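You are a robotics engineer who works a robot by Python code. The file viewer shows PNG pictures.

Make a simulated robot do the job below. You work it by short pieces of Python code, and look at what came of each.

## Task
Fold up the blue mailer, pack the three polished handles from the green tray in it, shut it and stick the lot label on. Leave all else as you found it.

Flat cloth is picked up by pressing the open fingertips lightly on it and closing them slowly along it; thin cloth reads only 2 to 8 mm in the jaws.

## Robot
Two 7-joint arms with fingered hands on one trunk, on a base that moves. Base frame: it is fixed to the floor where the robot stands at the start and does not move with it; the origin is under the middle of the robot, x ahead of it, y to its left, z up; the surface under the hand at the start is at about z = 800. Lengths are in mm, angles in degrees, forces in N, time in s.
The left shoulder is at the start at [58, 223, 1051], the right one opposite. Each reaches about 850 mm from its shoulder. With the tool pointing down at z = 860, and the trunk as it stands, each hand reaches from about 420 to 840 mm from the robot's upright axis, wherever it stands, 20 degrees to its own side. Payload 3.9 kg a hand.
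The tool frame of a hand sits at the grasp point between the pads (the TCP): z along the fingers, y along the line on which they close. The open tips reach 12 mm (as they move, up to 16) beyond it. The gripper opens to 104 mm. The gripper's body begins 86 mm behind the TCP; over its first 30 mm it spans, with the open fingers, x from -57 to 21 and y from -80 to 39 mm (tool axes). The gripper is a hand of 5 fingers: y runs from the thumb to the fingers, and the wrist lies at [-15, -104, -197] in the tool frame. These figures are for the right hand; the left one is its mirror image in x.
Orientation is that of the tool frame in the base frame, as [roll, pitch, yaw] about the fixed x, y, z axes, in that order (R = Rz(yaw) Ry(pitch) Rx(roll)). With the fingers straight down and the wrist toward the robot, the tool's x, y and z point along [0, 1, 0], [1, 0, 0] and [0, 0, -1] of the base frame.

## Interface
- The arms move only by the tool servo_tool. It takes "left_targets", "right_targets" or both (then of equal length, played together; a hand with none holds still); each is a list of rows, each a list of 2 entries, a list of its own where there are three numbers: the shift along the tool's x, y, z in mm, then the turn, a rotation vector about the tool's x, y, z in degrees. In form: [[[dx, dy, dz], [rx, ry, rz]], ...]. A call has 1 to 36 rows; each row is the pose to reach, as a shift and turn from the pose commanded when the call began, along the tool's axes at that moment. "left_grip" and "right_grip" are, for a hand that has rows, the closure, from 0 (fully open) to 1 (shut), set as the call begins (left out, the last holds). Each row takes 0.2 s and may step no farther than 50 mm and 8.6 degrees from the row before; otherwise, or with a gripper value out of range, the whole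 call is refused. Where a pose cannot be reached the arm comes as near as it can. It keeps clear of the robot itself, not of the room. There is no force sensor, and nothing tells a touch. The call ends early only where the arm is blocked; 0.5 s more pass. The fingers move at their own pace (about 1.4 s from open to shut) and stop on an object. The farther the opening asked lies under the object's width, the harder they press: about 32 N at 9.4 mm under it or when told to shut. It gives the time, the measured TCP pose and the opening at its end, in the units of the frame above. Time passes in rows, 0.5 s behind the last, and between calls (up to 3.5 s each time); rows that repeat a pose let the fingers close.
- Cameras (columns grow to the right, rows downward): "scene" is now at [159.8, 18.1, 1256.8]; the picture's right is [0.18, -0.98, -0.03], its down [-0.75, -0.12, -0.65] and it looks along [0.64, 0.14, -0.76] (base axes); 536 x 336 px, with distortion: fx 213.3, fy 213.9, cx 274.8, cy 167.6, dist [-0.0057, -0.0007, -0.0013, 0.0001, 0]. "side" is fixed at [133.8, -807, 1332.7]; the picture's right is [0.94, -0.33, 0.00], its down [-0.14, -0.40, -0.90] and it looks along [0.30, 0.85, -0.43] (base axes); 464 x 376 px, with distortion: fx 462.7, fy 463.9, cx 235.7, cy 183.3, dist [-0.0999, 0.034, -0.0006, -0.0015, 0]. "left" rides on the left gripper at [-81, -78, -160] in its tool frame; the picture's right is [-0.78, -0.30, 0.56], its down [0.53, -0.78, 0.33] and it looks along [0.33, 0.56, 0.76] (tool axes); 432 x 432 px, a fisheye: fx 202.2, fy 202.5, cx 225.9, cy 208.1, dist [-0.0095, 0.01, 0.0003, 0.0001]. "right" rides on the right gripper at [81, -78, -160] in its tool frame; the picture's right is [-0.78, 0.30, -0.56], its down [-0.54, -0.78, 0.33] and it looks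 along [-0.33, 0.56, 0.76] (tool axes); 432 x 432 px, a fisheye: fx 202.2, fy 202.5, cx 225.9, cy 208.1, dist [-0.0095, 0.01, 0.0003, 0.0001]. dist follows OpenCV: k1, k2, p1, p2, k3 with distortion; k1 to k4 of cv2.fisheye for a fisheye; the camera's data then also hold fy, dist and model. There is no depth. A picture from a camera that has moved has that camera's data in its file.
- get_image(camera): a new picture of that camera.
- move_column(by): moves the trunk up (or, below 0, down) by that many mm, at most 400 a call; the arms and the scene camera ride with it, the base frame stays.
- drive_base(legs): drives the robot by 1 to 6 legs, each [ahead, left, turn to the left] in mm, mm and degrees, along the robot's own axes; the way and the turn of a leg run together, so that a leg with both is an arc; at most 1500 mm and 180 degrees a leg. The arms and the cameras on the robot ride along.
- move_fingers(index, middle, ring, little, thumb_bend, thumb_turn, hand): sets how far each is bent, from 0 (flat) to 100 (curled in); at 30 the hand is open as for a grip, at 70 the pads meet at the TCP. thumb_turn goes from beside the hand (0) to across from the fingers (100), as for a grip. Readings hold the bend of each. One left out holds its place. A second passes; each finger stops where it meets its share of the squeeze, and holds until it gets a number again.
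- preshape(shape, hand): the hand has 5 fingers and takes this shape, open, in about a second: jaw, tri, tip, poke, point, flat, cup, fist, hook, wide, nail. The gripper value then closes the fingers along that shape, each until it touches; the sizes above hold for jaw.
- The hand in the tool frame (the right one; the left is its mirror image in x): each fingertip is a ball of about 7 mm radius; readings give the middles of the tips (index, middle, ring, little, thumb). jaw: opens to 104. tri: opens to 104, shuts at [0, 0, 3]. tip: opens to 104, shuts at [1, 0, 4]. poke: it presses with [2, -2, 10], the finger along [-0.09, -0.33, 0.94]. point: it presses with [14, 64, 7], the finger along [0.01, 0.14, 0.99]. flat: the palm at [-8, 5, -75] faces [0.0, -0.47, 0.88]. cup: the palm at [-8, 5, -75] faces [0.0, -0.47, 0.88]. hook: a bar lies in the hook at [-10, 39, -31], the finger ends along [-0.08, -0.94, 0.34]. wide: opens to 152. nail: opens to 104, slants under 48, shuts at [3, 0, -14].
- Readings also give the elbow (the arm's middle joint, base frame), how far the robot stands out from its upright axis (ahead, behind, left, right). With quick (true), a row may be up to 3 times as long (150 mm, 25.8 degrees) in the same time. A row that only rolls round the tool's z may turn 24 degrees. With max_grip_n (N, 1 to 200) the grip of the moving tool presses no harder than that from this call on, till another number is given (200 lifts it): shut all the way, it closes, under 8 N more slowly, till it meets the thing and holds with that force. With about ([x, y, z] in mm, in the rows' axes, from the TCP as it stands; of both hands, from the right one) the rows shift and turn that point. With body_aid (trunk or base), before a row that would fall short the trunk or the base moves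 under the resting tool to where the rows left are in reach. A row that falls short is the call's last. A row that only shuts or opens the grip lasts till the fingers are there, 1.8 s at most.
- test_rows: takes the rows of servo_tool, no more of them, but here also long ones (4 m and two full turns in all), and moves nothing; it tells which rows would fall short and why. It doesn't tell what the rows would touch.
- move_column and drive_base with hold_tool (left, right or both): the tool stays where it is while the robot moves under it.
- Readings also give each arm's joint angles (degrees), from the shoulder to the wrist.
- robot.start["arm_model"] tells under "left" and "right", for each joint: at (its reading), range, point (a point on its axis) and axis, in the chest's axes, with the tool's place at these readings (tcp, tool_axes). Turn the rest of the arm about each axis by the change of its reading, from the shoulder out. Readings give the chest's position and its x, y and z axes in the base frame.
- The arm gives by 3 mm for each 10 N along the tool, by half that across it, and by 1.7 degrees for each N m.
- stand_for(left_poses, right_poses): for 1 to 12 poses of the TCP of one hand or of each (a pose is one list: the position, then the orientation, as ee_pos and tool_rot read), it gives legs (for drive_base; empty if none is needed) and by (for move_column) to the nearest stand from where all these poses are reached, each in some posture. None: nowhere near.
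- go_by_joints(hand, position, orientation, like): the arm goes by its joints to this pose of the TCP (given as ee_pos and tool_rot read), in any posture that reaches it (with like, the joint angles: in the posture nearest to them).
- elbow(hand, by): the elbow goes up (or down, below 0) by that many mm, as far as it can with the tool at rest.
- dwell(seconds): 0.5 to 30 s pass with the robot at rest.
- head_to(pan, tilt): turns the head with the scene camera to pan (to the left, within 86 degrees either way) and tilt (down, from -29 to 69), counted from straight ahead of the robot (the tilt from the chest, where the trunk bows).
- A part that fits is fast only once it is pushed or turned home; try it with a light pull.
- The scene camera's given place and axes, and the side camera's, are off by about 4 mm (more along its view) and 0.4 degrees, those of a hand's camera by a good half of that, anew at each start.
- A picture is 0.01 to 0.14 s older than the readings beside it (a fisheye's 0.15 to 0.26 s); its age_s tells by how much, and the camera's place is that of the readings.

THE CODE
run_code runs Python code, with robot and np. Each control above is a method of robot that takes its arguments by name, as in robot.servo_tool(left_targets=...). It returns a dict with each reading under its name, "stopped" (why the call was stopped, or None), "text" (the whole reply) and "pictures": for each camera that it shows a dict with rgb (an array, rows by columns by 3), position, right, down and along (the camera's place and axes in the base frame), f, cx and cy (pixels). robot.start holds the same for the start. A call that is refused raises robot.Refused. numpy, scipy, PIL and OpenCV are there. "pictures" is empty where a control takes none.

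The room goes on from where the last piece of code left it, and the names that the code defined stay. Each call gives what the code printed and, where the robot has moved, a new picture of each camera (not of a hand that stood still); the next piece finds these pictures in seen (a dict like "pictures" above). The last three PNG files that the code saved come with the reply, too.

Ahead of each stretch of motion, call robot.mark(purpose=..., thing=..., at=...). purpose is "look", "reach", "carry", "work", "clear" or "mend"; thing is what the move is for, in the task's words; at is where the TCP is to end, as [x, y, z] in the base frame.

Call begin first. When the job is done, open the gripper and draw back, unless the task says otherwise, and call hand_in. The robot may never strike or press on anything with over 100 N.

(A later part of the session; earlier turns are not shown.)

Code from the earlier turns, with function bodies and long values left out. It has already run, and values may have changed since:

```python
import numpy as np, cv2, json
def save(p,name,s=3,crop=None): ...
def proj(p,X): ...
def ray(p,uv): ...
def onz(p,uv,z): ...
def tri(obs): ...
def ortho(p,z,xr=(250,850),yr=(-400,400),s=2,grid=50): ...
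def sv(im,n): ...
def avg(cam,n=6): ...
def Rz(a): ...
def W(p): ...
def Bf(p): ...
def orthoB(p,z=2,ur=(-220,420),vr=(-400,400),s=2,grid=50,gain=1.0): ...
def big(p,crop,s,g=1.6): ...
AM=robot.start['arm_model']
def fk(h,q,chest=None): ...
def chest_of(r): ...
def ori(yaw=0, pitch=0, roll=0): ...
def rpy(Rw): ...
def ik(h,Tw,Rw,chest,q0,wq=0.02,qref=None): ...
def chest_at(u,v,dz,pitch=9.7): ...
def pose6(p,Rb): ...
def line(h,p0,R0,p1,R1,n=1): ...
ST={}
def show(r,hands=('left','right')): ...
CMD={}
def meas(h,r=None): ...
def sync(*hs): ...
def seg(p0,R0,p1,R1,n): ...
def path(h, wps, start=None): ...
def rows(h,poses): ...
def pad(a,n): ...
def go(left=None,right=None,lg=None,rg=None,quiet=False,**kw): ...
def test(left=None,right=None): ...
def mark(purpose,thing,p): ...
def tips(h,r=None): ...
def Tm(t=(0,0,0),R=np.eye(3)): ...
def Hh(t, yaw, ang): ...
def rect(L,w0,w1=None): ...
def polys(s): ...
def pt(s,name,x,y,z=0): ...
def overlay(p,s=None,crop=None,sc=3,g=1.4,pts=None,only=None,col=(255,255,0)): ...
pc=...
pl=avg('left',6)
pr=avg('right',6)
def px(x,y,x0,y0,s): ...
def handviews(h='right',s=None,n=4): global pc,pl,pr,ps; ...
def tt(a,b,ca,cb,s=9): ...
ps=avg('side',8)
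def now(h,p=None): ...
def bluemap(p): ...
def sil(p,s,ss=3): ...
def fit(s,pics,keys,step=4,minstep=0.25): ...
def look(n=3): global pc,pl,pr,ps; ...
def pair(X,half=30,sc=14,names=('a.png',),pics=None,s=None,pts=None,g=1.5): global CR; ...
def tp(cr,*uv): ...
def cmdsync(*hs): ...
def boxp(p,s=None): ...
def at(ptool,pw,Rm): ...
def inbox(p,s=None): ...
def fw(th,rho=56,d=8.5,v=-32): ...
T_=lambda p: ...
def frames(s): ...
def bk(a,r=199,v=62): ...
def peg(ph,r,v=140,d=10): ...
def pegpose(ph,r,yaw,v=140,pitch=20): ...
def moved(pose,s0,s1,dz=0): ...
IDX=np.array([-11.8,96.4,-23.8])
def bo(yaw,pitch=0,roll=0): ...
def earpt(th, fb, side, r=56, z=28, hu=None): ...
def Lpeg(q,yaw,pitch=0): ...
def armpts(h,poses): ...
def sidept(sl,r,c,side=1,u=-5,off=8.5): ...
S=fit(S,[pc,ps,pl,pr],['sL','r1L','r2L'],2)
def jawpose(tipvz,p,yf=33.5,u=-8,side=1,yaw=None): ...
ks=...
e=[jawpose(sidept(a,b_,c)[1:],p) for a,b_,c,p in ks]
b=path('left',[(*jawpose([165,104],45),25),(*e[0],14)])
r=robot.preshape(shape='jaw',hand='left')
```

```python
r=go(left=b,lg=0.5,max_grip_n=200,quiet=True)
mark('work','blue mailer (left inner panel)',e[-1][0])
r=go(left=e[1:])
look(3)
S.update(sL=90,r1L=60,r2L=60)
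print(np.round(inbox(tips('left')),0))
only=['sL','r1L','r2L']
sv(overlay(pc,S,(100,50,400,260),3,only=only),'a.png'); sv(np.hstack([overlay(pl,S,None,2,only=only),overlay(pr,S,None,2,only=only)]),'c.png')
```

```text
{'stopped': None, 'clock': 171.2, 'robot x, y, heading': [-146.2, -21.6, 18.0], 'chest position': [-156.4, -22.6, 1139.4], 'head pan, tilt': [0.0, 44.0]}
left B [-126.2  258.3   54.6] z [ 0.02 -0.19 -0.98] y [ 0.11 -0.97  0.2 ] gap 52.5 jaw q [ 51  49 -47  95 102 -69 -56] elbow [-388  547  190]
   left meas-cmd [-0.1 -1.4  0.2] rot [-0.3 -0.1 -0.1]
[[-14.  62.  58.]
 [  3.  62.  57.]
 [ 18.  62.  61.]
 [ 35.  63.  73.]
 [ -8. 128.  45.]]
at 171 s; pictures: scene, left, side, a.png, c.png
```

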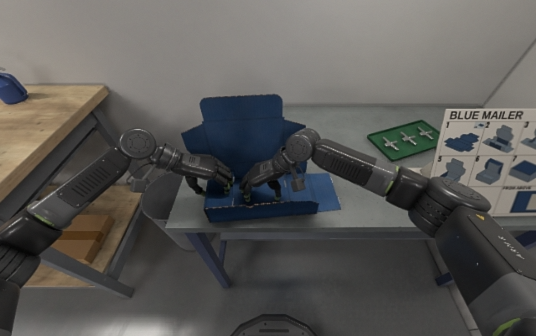

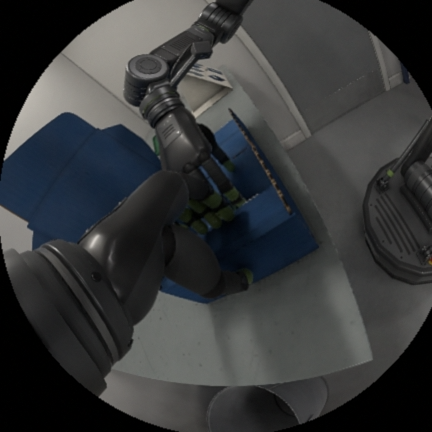

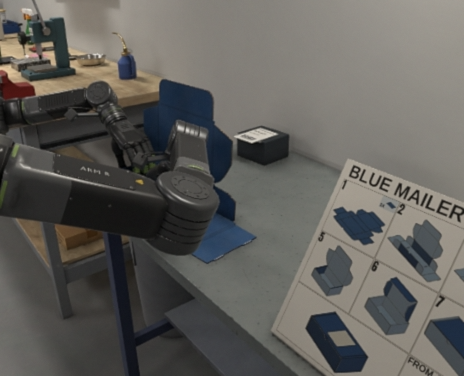

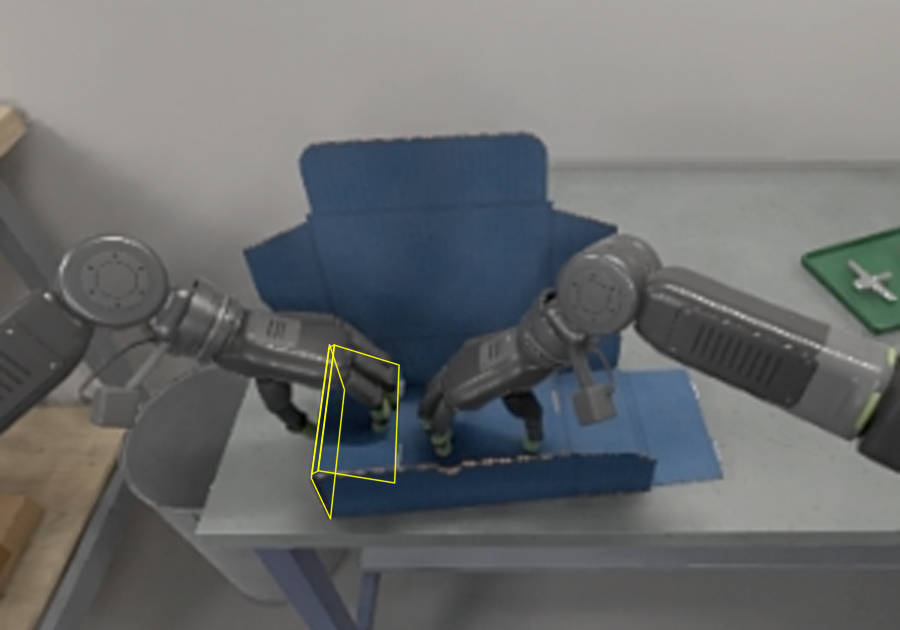

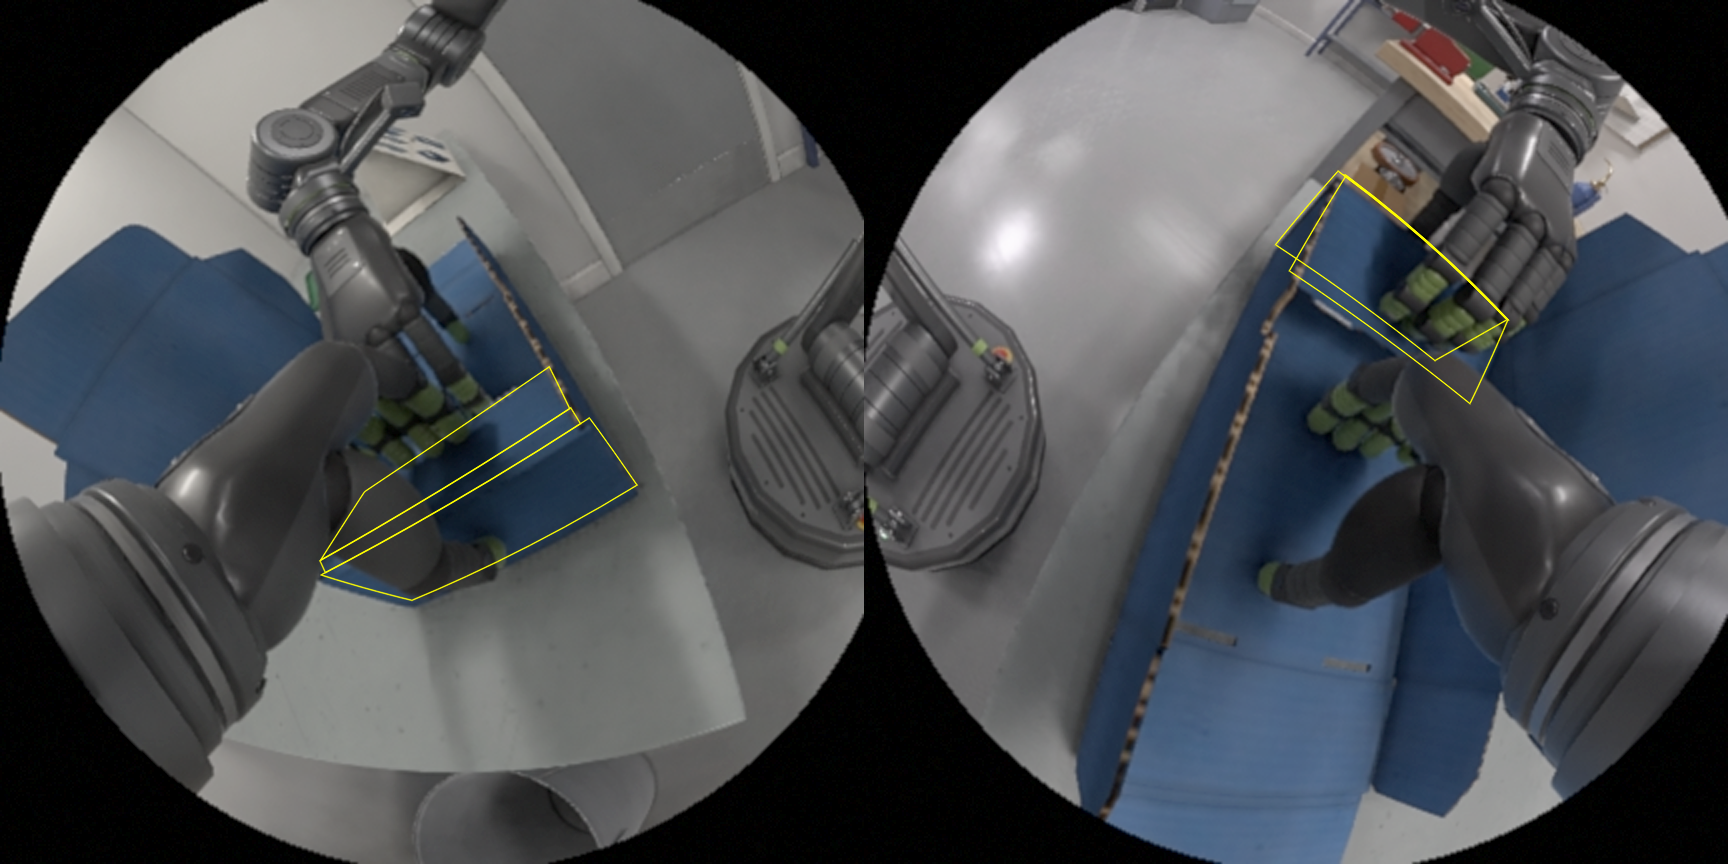

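```python
def tcpb(v,z,p,u=-8,side=1): return boxp([u,side*v,z]),bo(-90*side,p)
mark('work','blue mailer (left inner panel)',tcpb(114,31,0)[0])
r=go(left=[tcpb(99.5,46,4)],lg=0.6,quiet=True); print(np.round(inbox(tips('left')),0)[[0,1,4]].tolist(),ST['left_finger_gap'])
r=go(left=[tcpb(107,36,0)],lg=0.75,quiet=True); print(np.round(inbox(tips('left')),0)[[0,1,4]].tolist(),ST['left_finger_gap'])
look(2); only=['sL','r1L','r2L']; S.update(r1L=80,r2L=80)
sv(np.hstack([overlay(pl,S,None,2,only=only),overlay(pr,S,None,2,only=only)]),'b.png')
```

```text
[[-12.0, 69.0, 44.0], [5.0, 66.0, 45.0], [-6.0, 126.0, 41.0]] 46.4
[[-15.0, 82.0, 33.0], [2.0, 82.0, 34.0], [-8.0, 128.0, 35.0]] 35.4
at 173 s; pictures: scene, left, side, b.png
```

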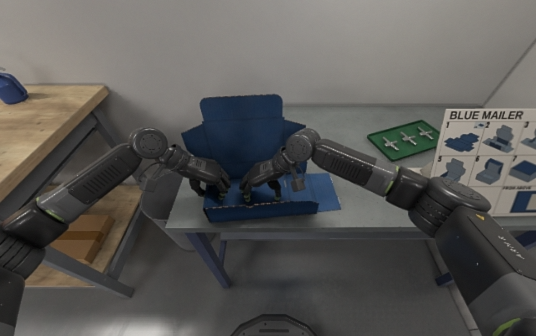

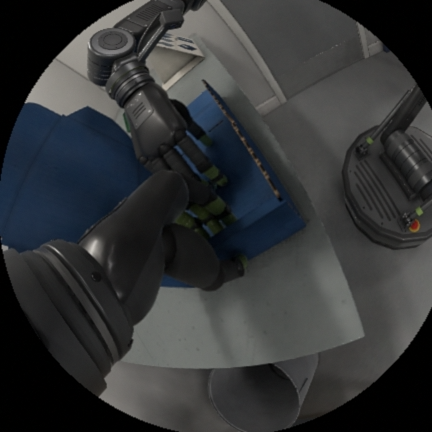

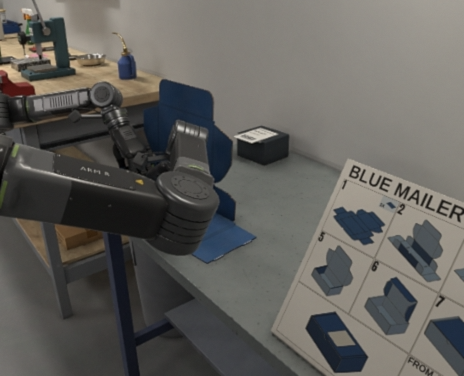

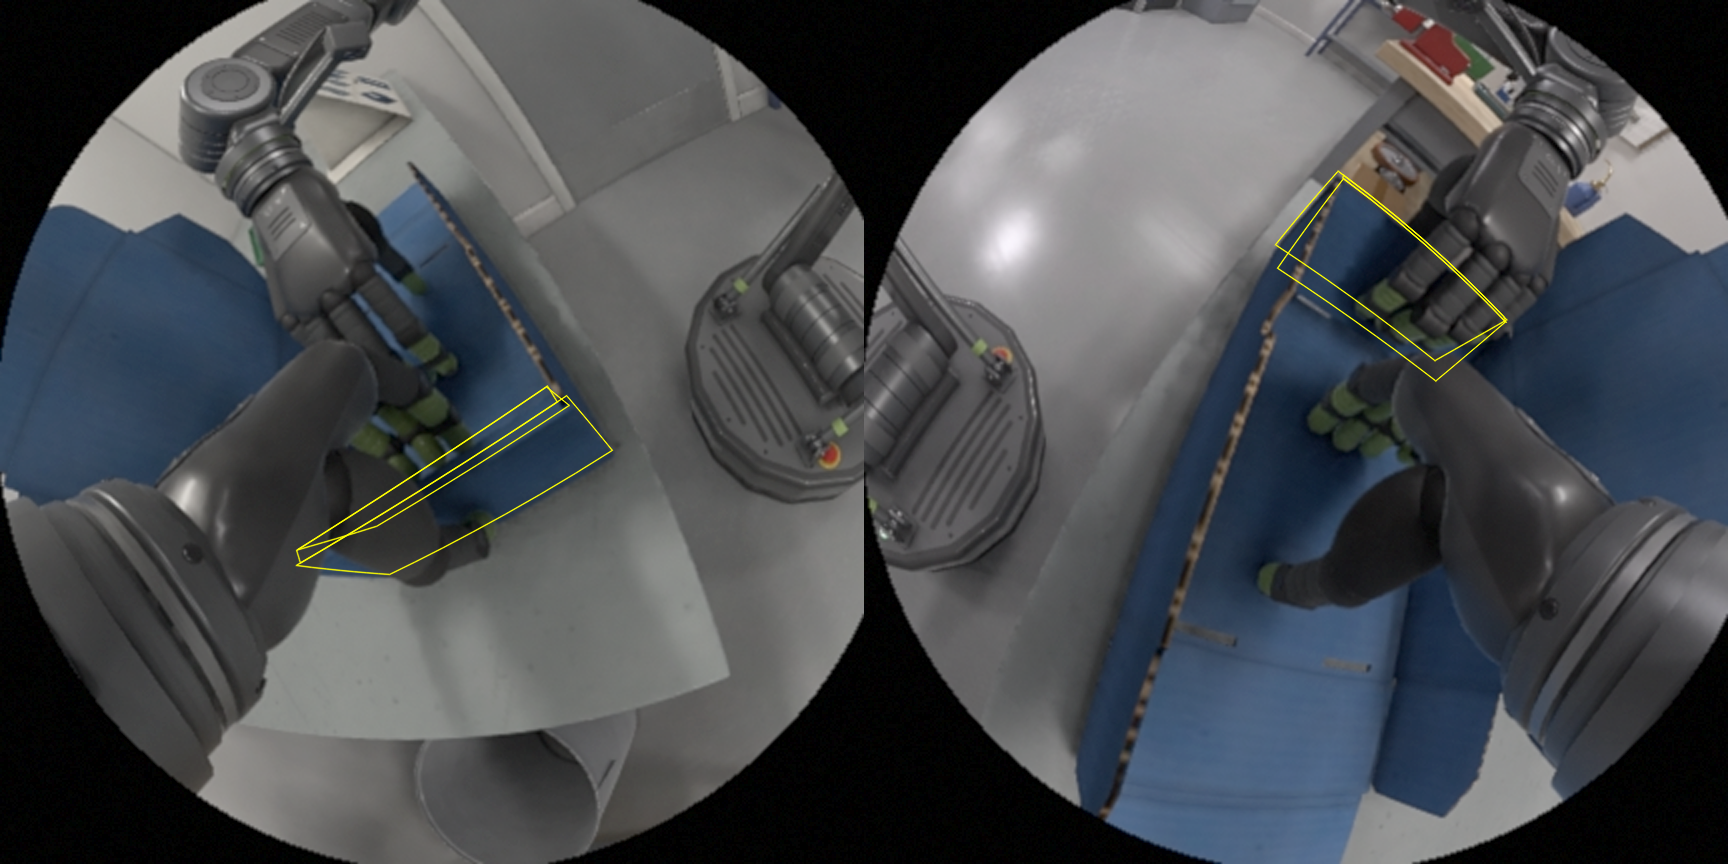

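```python
g=robot.get_image(camera='right'); print([k for k in g.keys()]); print(g['text'][:600])
print(robot.test_rows(left_targets=[[[0,0,0],[0,0,0]]])['text'])
tr=robot.test_rows(left_targets=[[[0,0,0],[0,0,0]]]); print(inbox(Bf(np.array([v for k,v in tr.items() if k.startswith('left fingertips')][0]))).round(0))
look(4)
sv(overlay(pr,None,(190,70,350,220),6,2.0),'a.png'); sv(overlay(pc,None,(190,150,270,230),10,2.0),'b.png')
```

```text
['stopped', 'text', 'taken', 'pictures']
taken
every row is in reach
left fingertips at the last pose, as now bent (base frame): [[240.0, 276.0, 833.0], [256.0, 282.0, 833.0], [272.0, 285.0, 836.0], [284.0, 296.0, 848.0], [231.0, 308.0, 834.0]]
[[-14.  89.  33.]
 [  3.  88.  33.]
 [ 19.  85.  36.]
 [ 34.  90.  48.]
 [ -9. 122.  34.]]
at 174 s; pictures: scene, left, side, a.png, b.png
```

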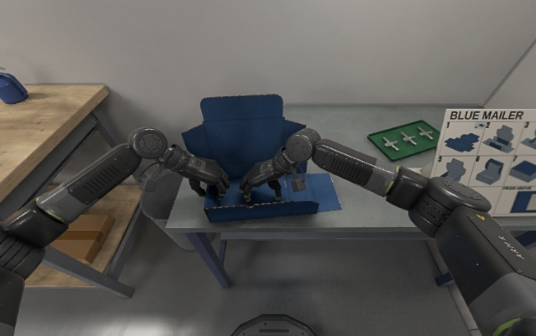

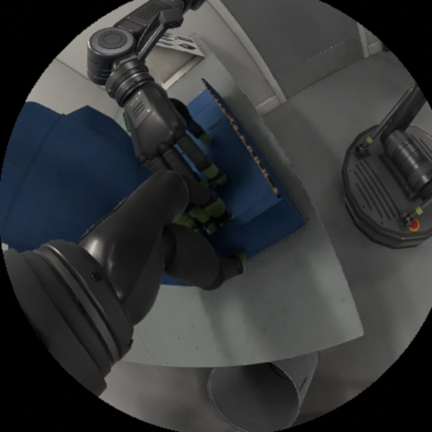

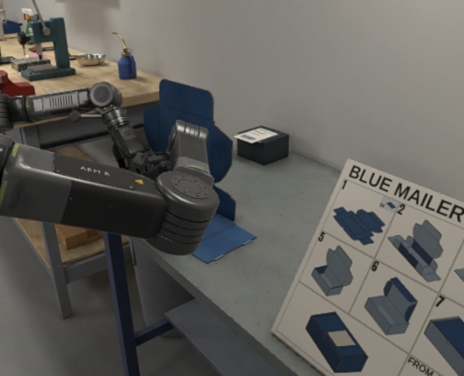

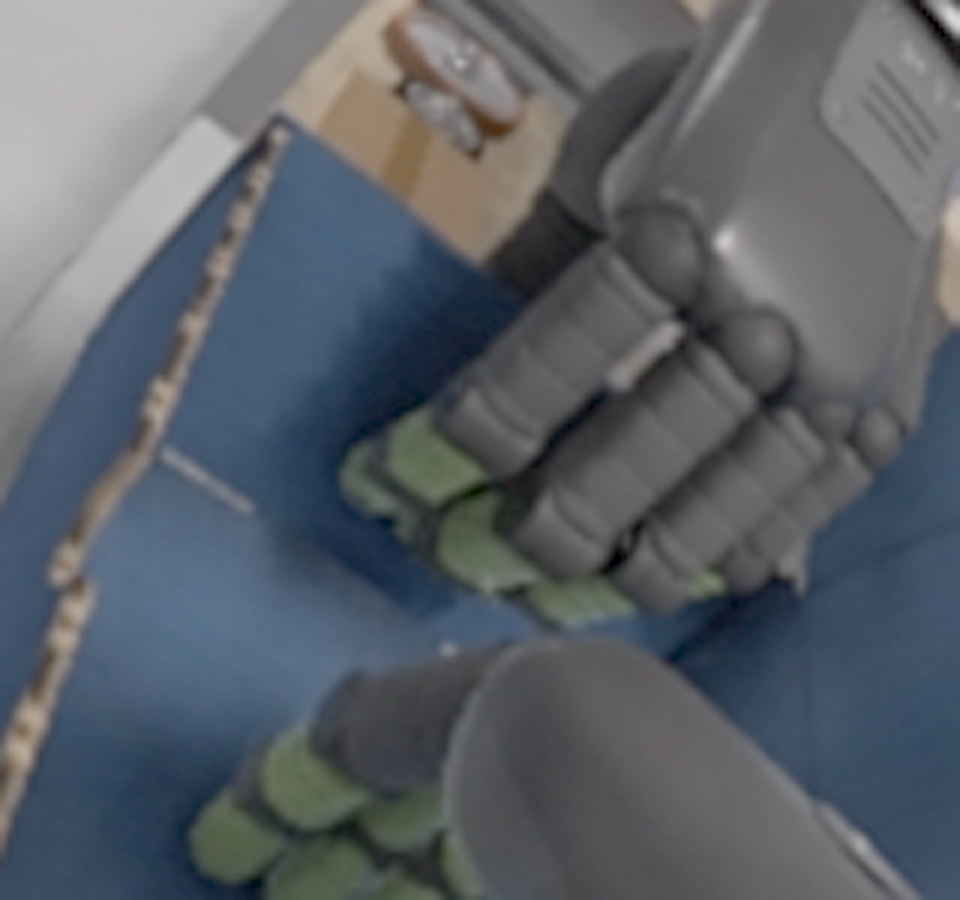

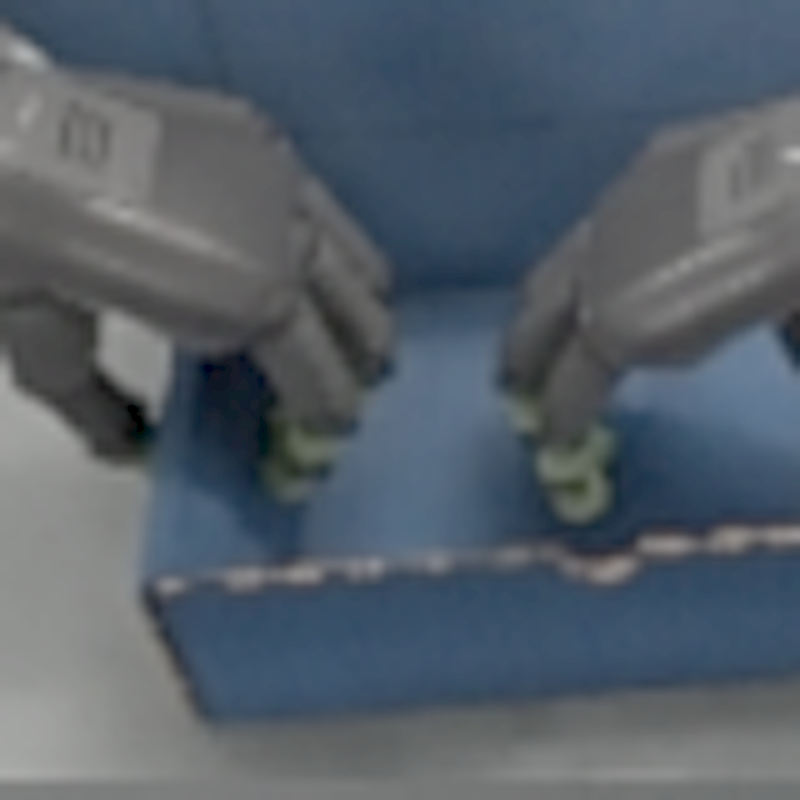

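```python
r=go(left=[tcpb(111,33,0),tcpb(114,31,0),tcpb(114,31,0),tcpb(114,31,0),tcpb(114,31,0)],lg=1.0)
print(np.round(inbox(tips('left')),0).tolist())
look(4); S.update(r1L=90,r2L=90,eFL=90,eBL=90)
sv(overlay(pr,None,(190,70,350,220),6,2.0),'a.png'); sv(overlay(pc,None,(190,150,270,230),10,2.0),'b.png')
sv(np.hstack([overlay(pl,S,None,2,only=only),overlay(pr,S,None,2,only=only)]),'c.png')
```

```text
{'stopped': None, 'clock': 175.4, 'robot x, y, heading': [-146.2, -21.6, 18.0], 'chest position': [-156.8, -22.4, 1139.4], 'head pan, tilt': [0.0, 44.0]}
left B [-127.9  277.5   32.9] z [ 0. -0. -1.] y [ 0.11 -0.99  0.  ] gap 16.5 jaw q [ 54  48 -52  95  93 -73 -50] elbow [-377  541  201]
   left meas-cmd [0.1 1.  1.9] rot [-0.2 -0.2 -0.2]
[[-13.0, 104.0, 30.0], [2.0, 102.0, 31.0], [19.0, 101.0, 34.0], [35.0, 101.0, 46.0], [-9.0, 122.0, 33.0]]
at 175 s; pictures: scene, left, side, a.png, b.png, c.png
```

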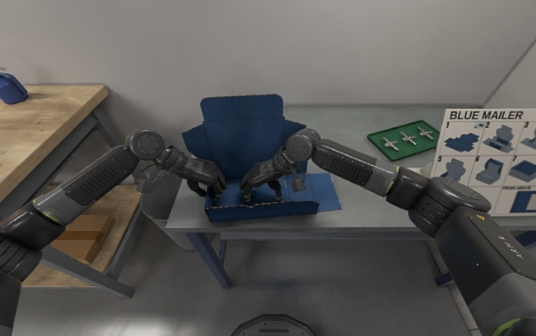

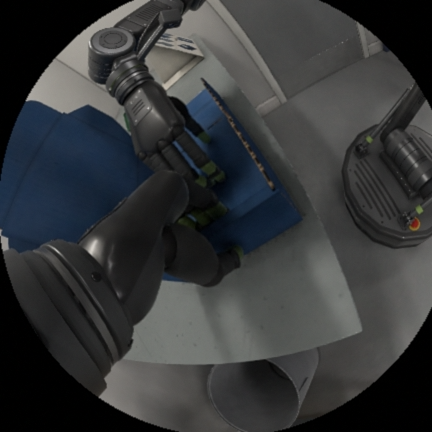

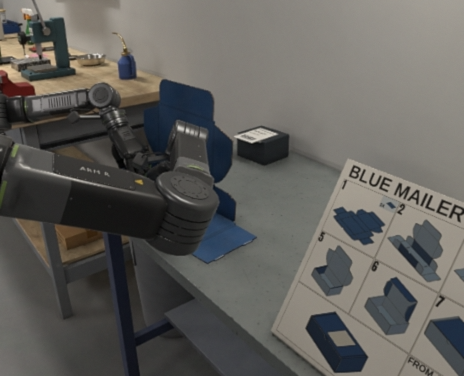

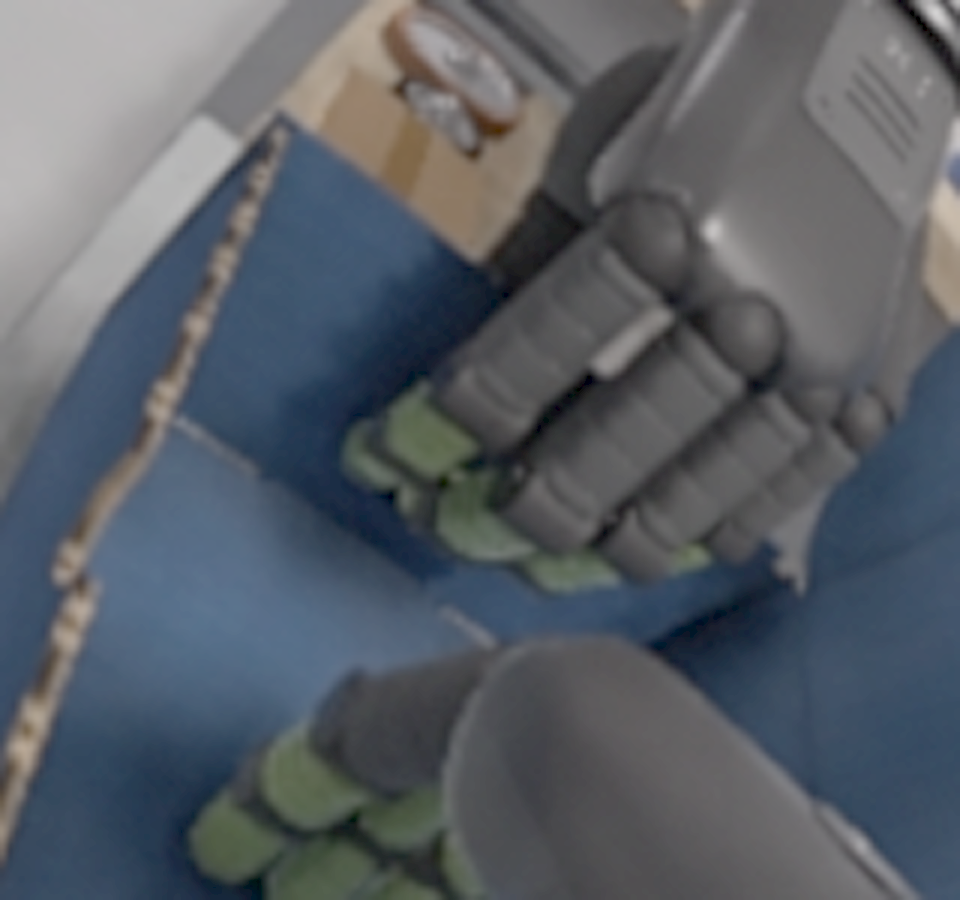

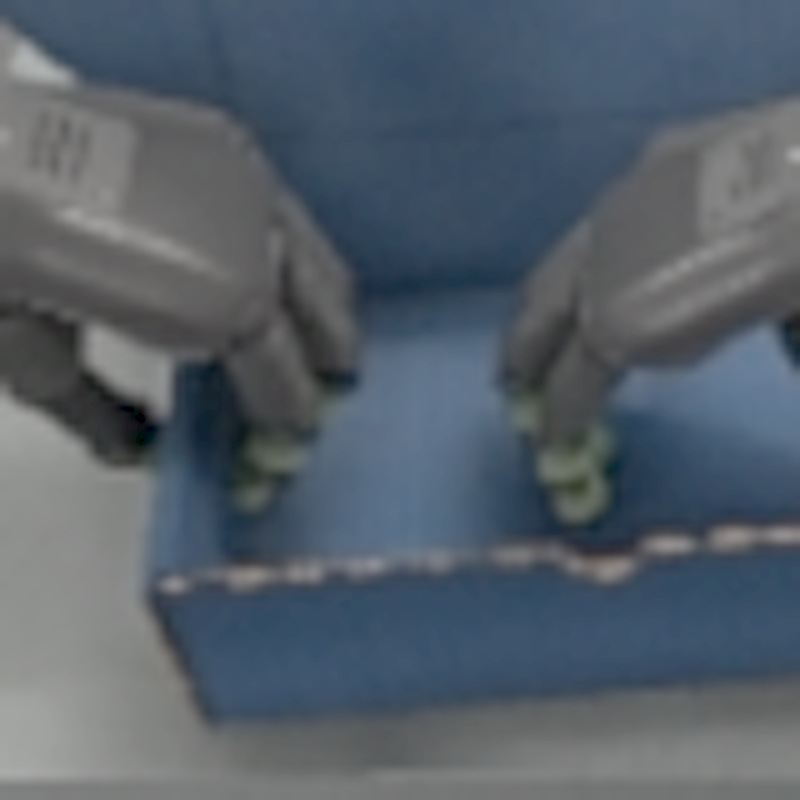

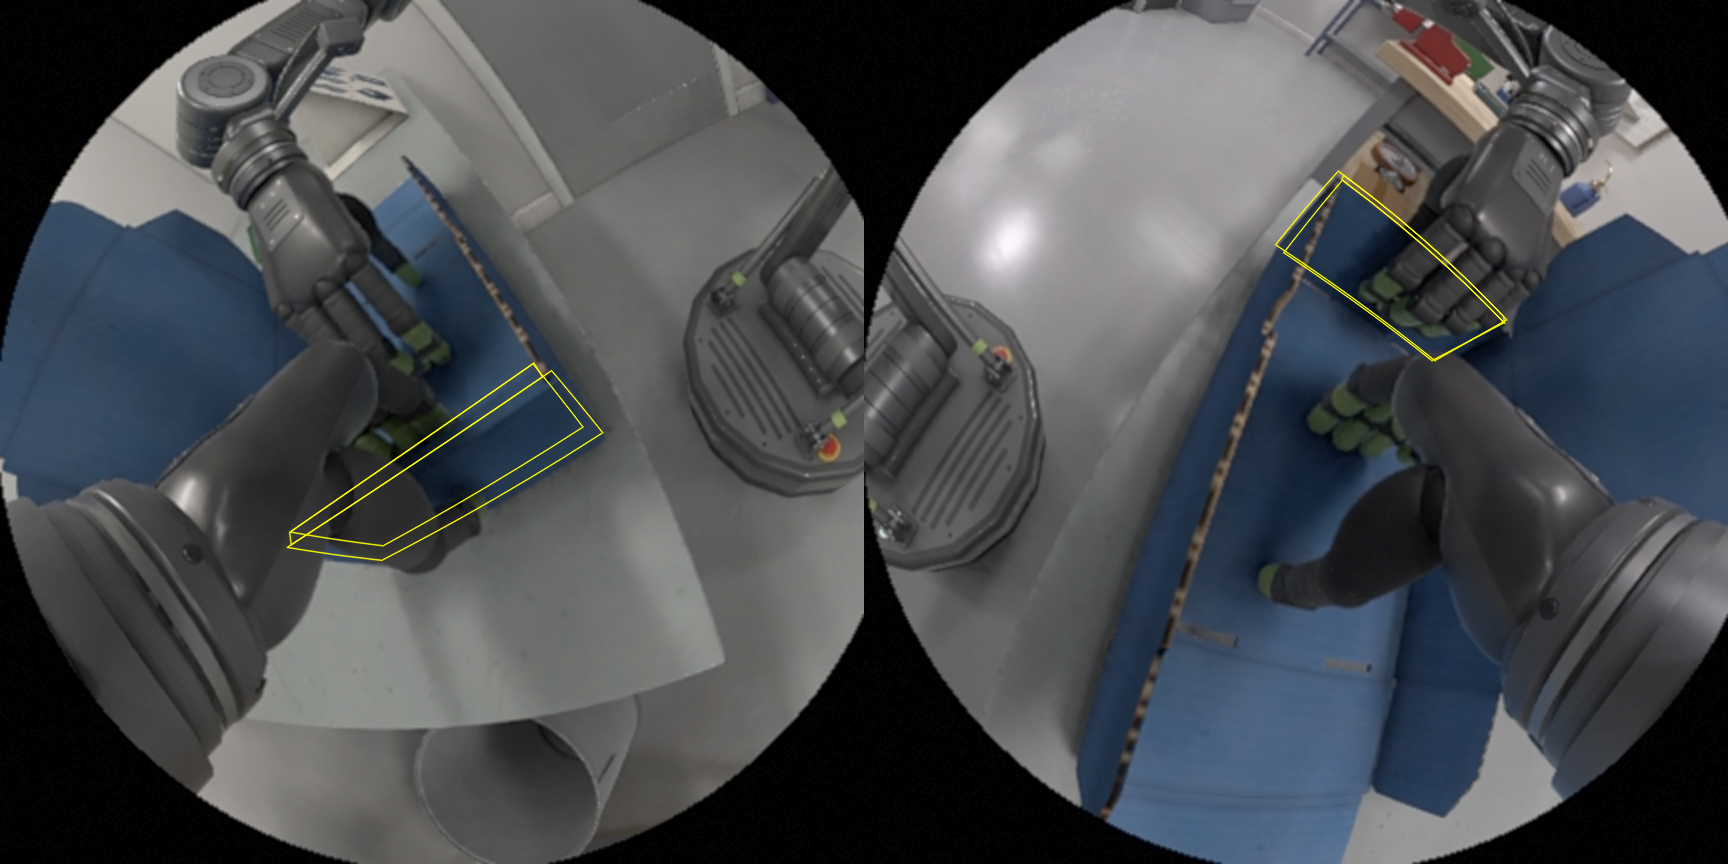

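```python
tr=robot.test_rows(left_targets=[[[0,0,0],[0,0,0]]]); print(inbox(Bf(np.array([v for k,v in tr.items() if k.startswith('left fingertips')][0]))).round(0).tolist())
S2=dict(S,u=-110,v=150,yaw=-24)
for q in [(0,-266),(-71,-266),(-30,-248),(0,-248),(-76,-116),(-76,116),(-76,-186),(76,-186)]: print(q,boxp([*q,0],S2).round(0))
pL,RL=moved(CMD['left'],S,S2); print(pL)
test(left=path('left',[(pL,RL,10,4)]))
IDXR=IDX*[-1,1,1]
def Rpeg(q,yaw,pitch=0,s=None):
    s=s or S; Rm=ori(yaw+s['yaw'],pitch); return at(IDXR,boxp(q,s),Rm),Rm
armpts('right',[CMD['right'],(boxp([-10,-60,110]),bo(85)),Rpeg([100,-215,60],80,0,S2),Rpeg([98,-172,28],80,0,S2),Rpeg([30,-87,28],60,0,S2),Rpeg([-96,-171,28],80,0,S2),Rpeg([-27,-86,28],92,0,S2),Rpeg([-30,-284,-17],66,25,S2),Rpeg([-30,-248,-17],66,25,S2),Rpeg([-5,-67,70],66,-24,S2)])
print(AM['right']['range'])
```

```text
[[-14.0, 102.0, 28.0], [2.0, 101.0, 29.0], [19.0, 100.0, 32.0], [34.0, 100.0, 43.0], [-9.0, 121.0, 31.0]]
(0, -266) [-218.  -93.    0.]
(-71, -266) [-283.  -64.    0.]
(-30, -248) [-238.  -64.    0.]
(0, -248) [-211.  -77.    0.]
(-76, -116) [-227.   75.    0.]
(-76, 116) [-132.  287.    0.]
(-76, -186) [-255.   11.    0.]
(76, -186) [-116.  -51.    0.]
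[-70.94038635 257.39807532  31.        ]
every row is in reach
left fingertips at the last pose, as now bent (base frame): [[288.0, 288.0, 828.0], [304.0, 286.0, 829.0], [321.0, 283.0, 832.0], [337.0, 281.0, 843.0], [295.0, 307.0, 831.0]]
[ 68  20 -75  81  87 -61 -38] err 0.0 elbow [-273. -230.  206.] wrist [-99.  18. 205.]
[ 77  23 -71  86  93 -70 -34] err 0.0 elbow [-261. -248.  255.] wrist [-93.  -1. 307.]
[ 63  70 -72 109  91 -48 -24] err 0.0 elbow [-443. -439.  276.] wrist [-196. -269.  233.]
[ 62  62 -74 106  83 -46 -18] err 0.0 elbow [-411. -418.  252.] wrist [-181. -229.  201.]
[ 50  46 -67 125  38 -67  38] err 0.0 elbow [-380. -360.  175.] wrist [-265.  -81.  201.]
[ 45  67 -73 141  45 -51  21] err 4.2 elbow [-458. -432.  232.] wrist [-352. -150.  200.]
[ 57  50 -71 116  68 -54  -6] err 0.0 elbow [-374. -375.  207.] wrist [-220. -114.  201.]
[ 27  83 -87 121  86  23 -37] err 0.0 elbow [-532. -460.  280.] wrist [-425. -288.   55.]
[ 30  78 -88 122 104  22 -54] err 0.0 elbow [-518. -454.  257.] wrist [-410. -255.   55.]
[ 96  33 -97 114  80 -74  41] err 0.0 elbow [-273. -299.  343.] wrist [-208.   -5.  310.]
[[-66.0, 170.0], [-23.0, 147.0], [-147.0, 147.0], [2.0, 144.0], [-164.0, 164.0], [-115.0, 115.0], [-172.0, 172.0]]
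at 175 s; pictures: scene, side
```

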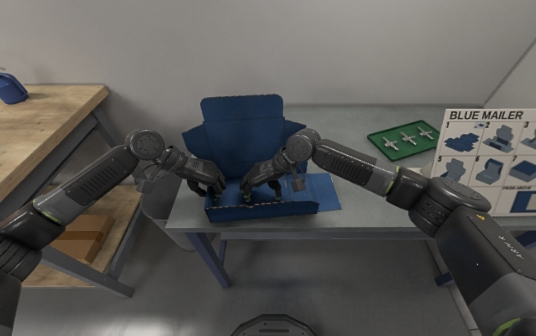

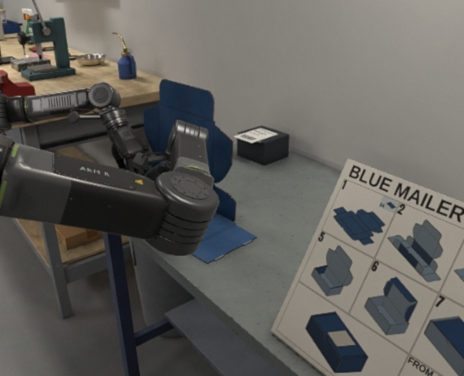

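```python
a=path('right',[(boxp([-10,-42,40]),None,16),(boxp([-10,-55,100]),None,30),(boxp([-20,-170,105]),bo(72),40),(*Rpeg([100,-225,75],82,0,S2),35)])
b=[CMD['left']]*7+path('left',[(pL,RL,10,4)])
print(len(a),len(b)); test(left=b,right=a)
mark('carry','blue mailer',pL)
r=go(left=b,right=a)
mark('reach','blue mailer (right ears)',CMD['right'][0])
r=robot.move_fingers(index=0,middle=95,ring=95,little=95,thumb_bend=32,thumb_turn=10,hand='right'); show(r,['right'])
look(3)
S=fit(S2,[pc,ps,pl,pr],['u','v','yaw','F','Bk'],2); print({k:round(v,1) for k,v in S.items()})
sv(overlay(pc,S,(100,50,400,260),3),'a.png'); sv(overlay(ps,S,(80,60,340,300),3),'b.png'); sv(np.hstack([overlay(pl,S,None,2),overlay(pr,S,None,2)]),'c.png')
```

```text
15 15
every row is in reach
left fingertips at the last pose, as now bent (base frame): [[288.0, 288.0, 828.0], [304.0, 286.0, 829.0], [321.0, 283.0, 832.0], [337.0, 281.0, 843.0], [295.0, 307.0, 831.0]]
right fingertips at the last pose, as now bent (base frame): [[358.0, -100.0, 847.0], [374.0, -105.0, 848.0], [392.0, -107.0, 851.0], [405.0, -111.0, 865.0], [342.0, -188.0, 847.0]]
{'stopped': None, 'clock': 179.6, 'robot x, y, heading': [-146.2, -21.6, 18.0], 'chest position': [-154.8, -25.1, 1140.1], 'head pan, tilt': [0.0, 44.0]}
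left B [-70.9 255.9  32.8] z [ 0.  0. -1.] y [-0.41 -0.91 -0.  ] gap 10.5 jaw q [ 67  29 -56  63  97 -94 -86] elbow [-297  456  214]
right B [-150.8 -183.1   51.3] z [-0. -0. -1.] y [ 0.53  0.85 -0.  ] gap 81.0 jaw q [ 59  71 -64 108  94 -53 -28] elbow [-448 -440  274]
   left meas-cmd [ 0.  -1.5  1.8] rot [ 0.  -0.   0.1]
   right meas-cmd [0.4 1.2 0.1] rot [-0.   0.1 -0.2]
{'stopped': None, 'clock': 180.9, 'robot x, y, heading': [-146.2, -21.6, 18.0], 'chest position': [-154.7, -25.2, 1140.1], 'head pan, tilt': [0.0, 44.0]}
right B [-150.8 -183.1   50.9] z [-0.  0. -1.] y [ 0.53  0.85 -0.  ] gap 139.5 fingers q [ 59  71 -64 108  94 -53 -28] elbow [-448 -440  274]
{'u': -98, 'v': 140.5, 'yaw': -17.5, 'z': 1.5, 'F': 94.2, 'Bk': 85, 'Lid': 0.5, 'Tk': 0, 'eFL': 90, 'eFR': -0.2, 'eBL': 90, 'eBR': 0, 'sL': 90, 'sR': 0, 'r1L': 90, 'r1R': 0, 'r2L': 90, 'r2R': 0, 'dL': 2, 'dR': 0, 'tilt': 0, 'roll': 0}
at 181 s; pictures: scene, right, left, side, a.png, b.png, c.png
```

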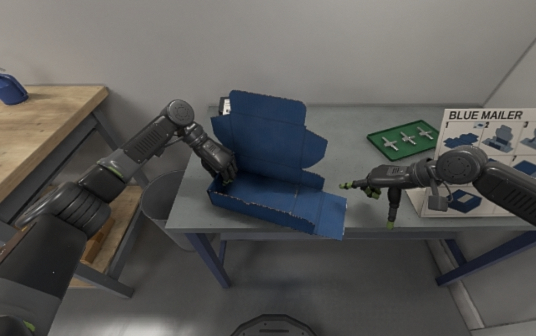

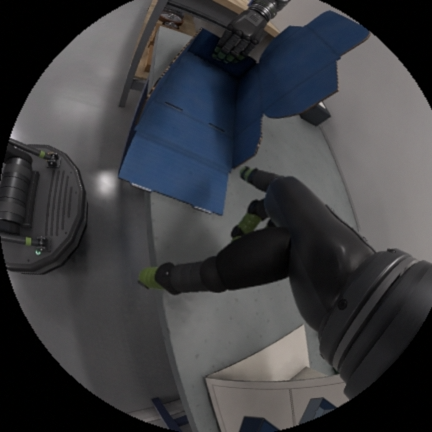

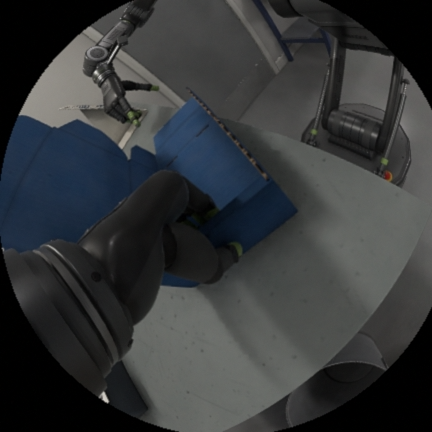

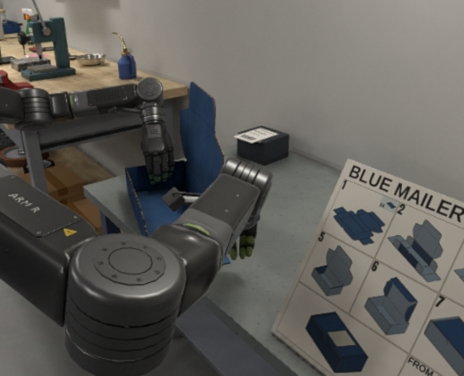

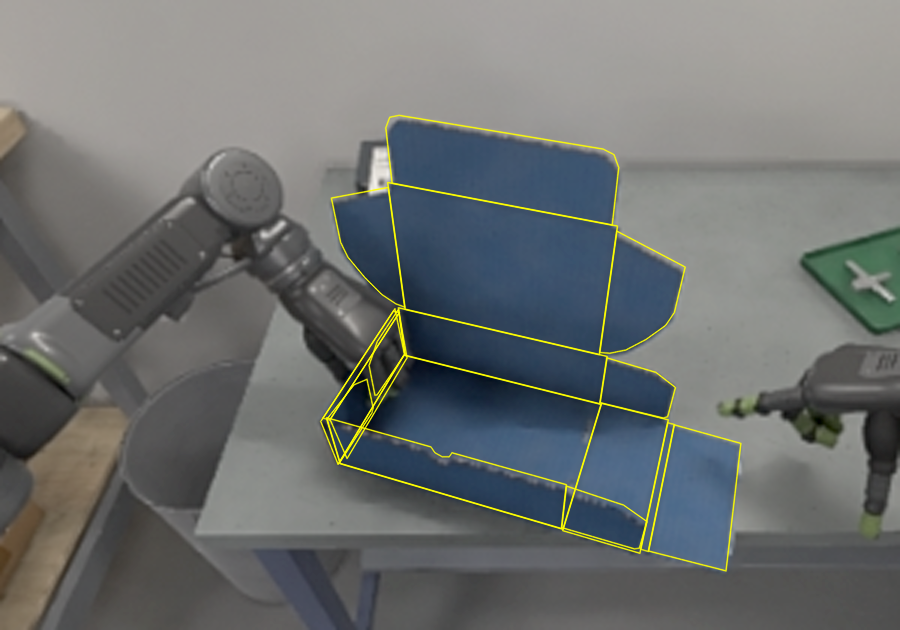

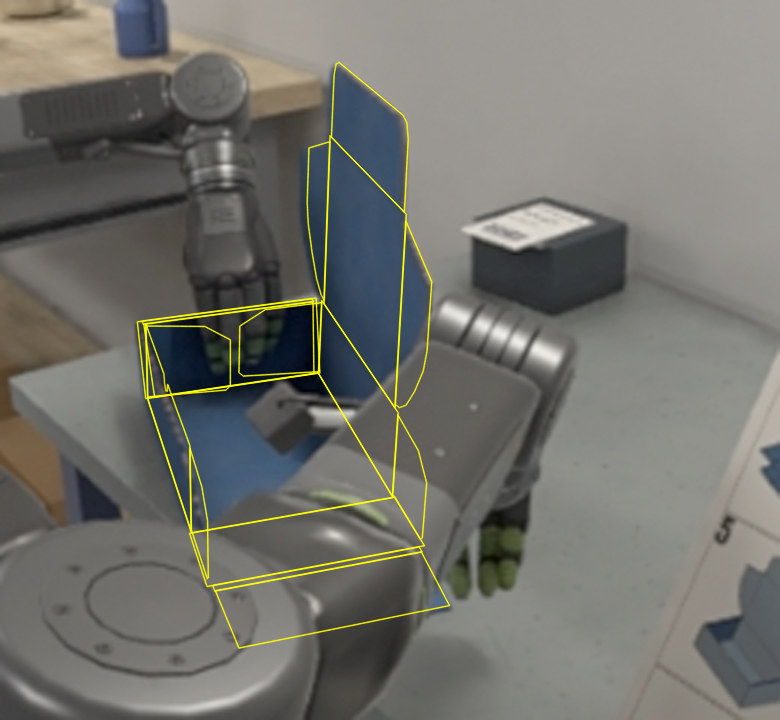

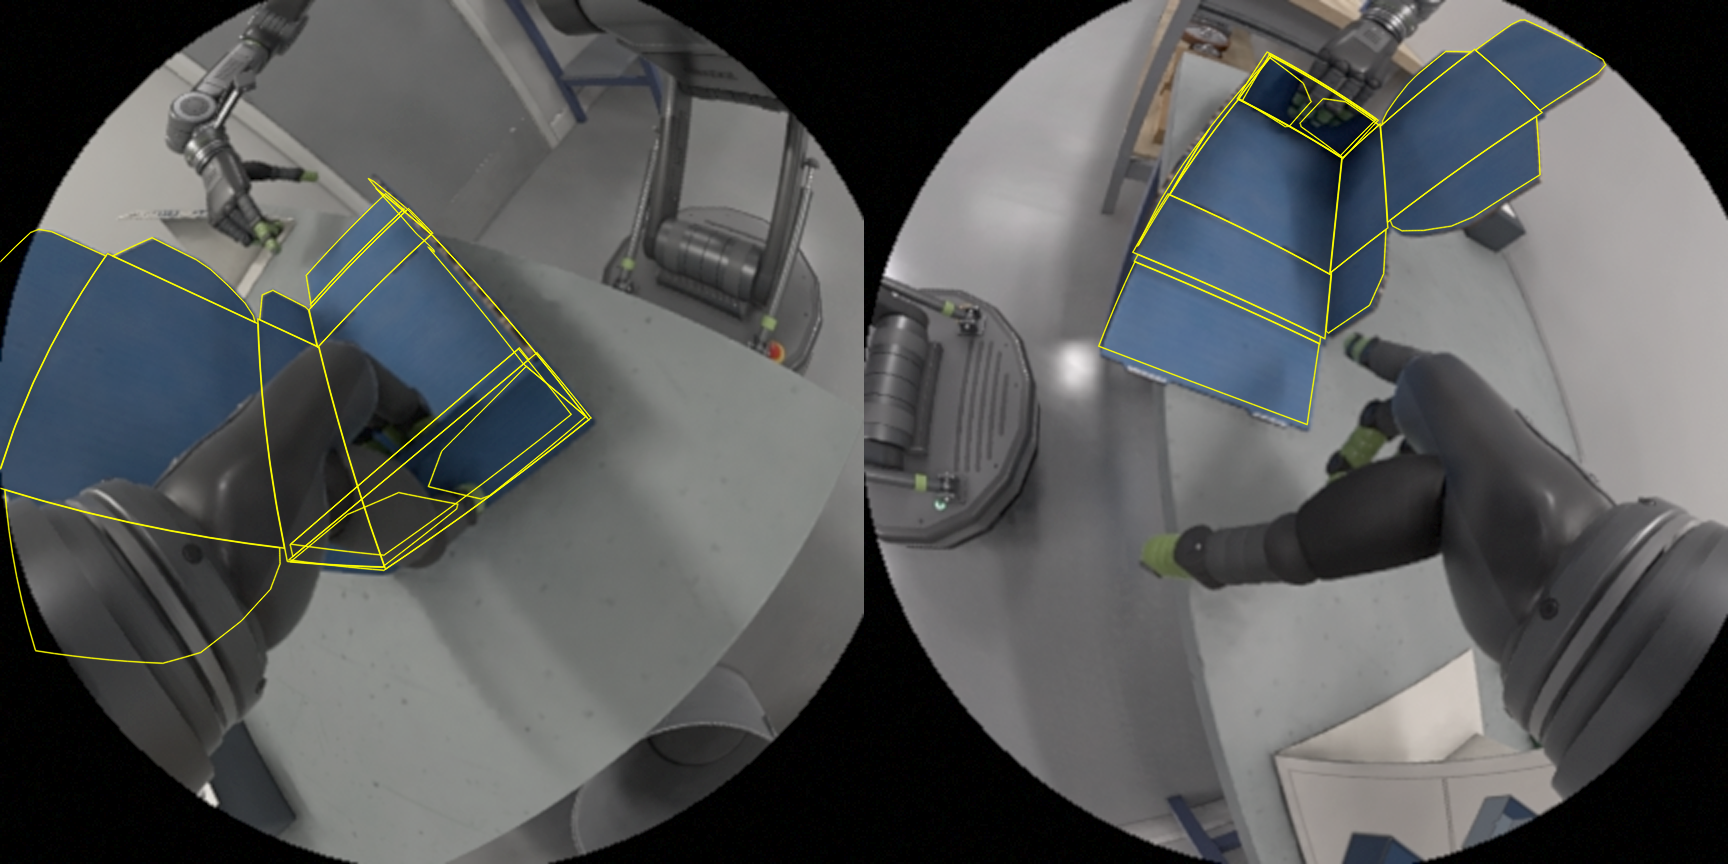

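```python
S3=dict(S,u=-111,v=143,yaw=-25.5)
pL,RL=moved(CMD['left'],S,S3); print(pL)
b=path('left',[(pL,RL,6,2.7)]); test(left=b)
mark('carry','blue mailer',pL)
r=go(left=b)
print(ST['right_bend'],ST['right_fingertips'])
look(3)
S=fit(dict(S3,F=91),[pc,ps,pl,pr],['u','v','yaw'],2); print({k:round(v,1) for k,v in S.items()})
sv(overlay(pc,S,(100,50,400,260),3),'a.png');  sv(np.hstack([overlay(pl,S,None,2),overlay(pr,S,None,2)]),'c.png')
```

```text
[-67.88579831 254.97565948  31.        ]
every row is in reach
left fingertips at the last pose, as now bent (base frame): [[295.0, 287.0, 828.0], [306.0, 285.0, 829.0], [323.0, 282.0, 832.0], [337.0, 278.0, 843.0], [301.0, 305.0, 830.0]]
{'stopped': None, 'clock': 182.0, 'robot x, y, heading': [-146.2, -21.5, 18.0], 'chest position': [-154.5, -25.3, 1140.1], 'head pan, tilt': [0.0, 44.0]}
left B [-66.6 251.8  34.1] z [-0. -0. -1.] y [-0.53 -0.85  0.  ] gap 11.1 jaw q [ 69  26 -58  57  97 -98 -94] elbow [-282  437  222]
   left meas-cmd [ 1.3 -3.2  3.1] rot [-0.2  0.1  0.1]
[0.0, 93.0, 92.0, 82.0, 32.0, 23.0] [[12.6, 97.8, -26.3], [-9.7, -14.0, -44.4], [-23.2, -17.9, -48.4], [-32.9, -15.5, -28.2], [99.1, -39.1, -52.1]]
{'u': -115.5, 'v': 145.2, 'yaw': -27.3, 'z': 1.5, 'F': 91, 'Bk': 85, 'Lid': 0.5, 'Tk': 0, 'eFL': 90, 'eFR': -0.2, 'eBL': 90, 'eBR': 0, 'sL': 90, 'sR': 0, 'r1L': 90, 'r1R': 0, 'r2L': 90, 'r2R': 0, 'dL': 2, 'dR': 0, 'tilt': 0, 'roll': 0}
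at 182 s; pictures: scene, right, left, side, a.png, c.png
```

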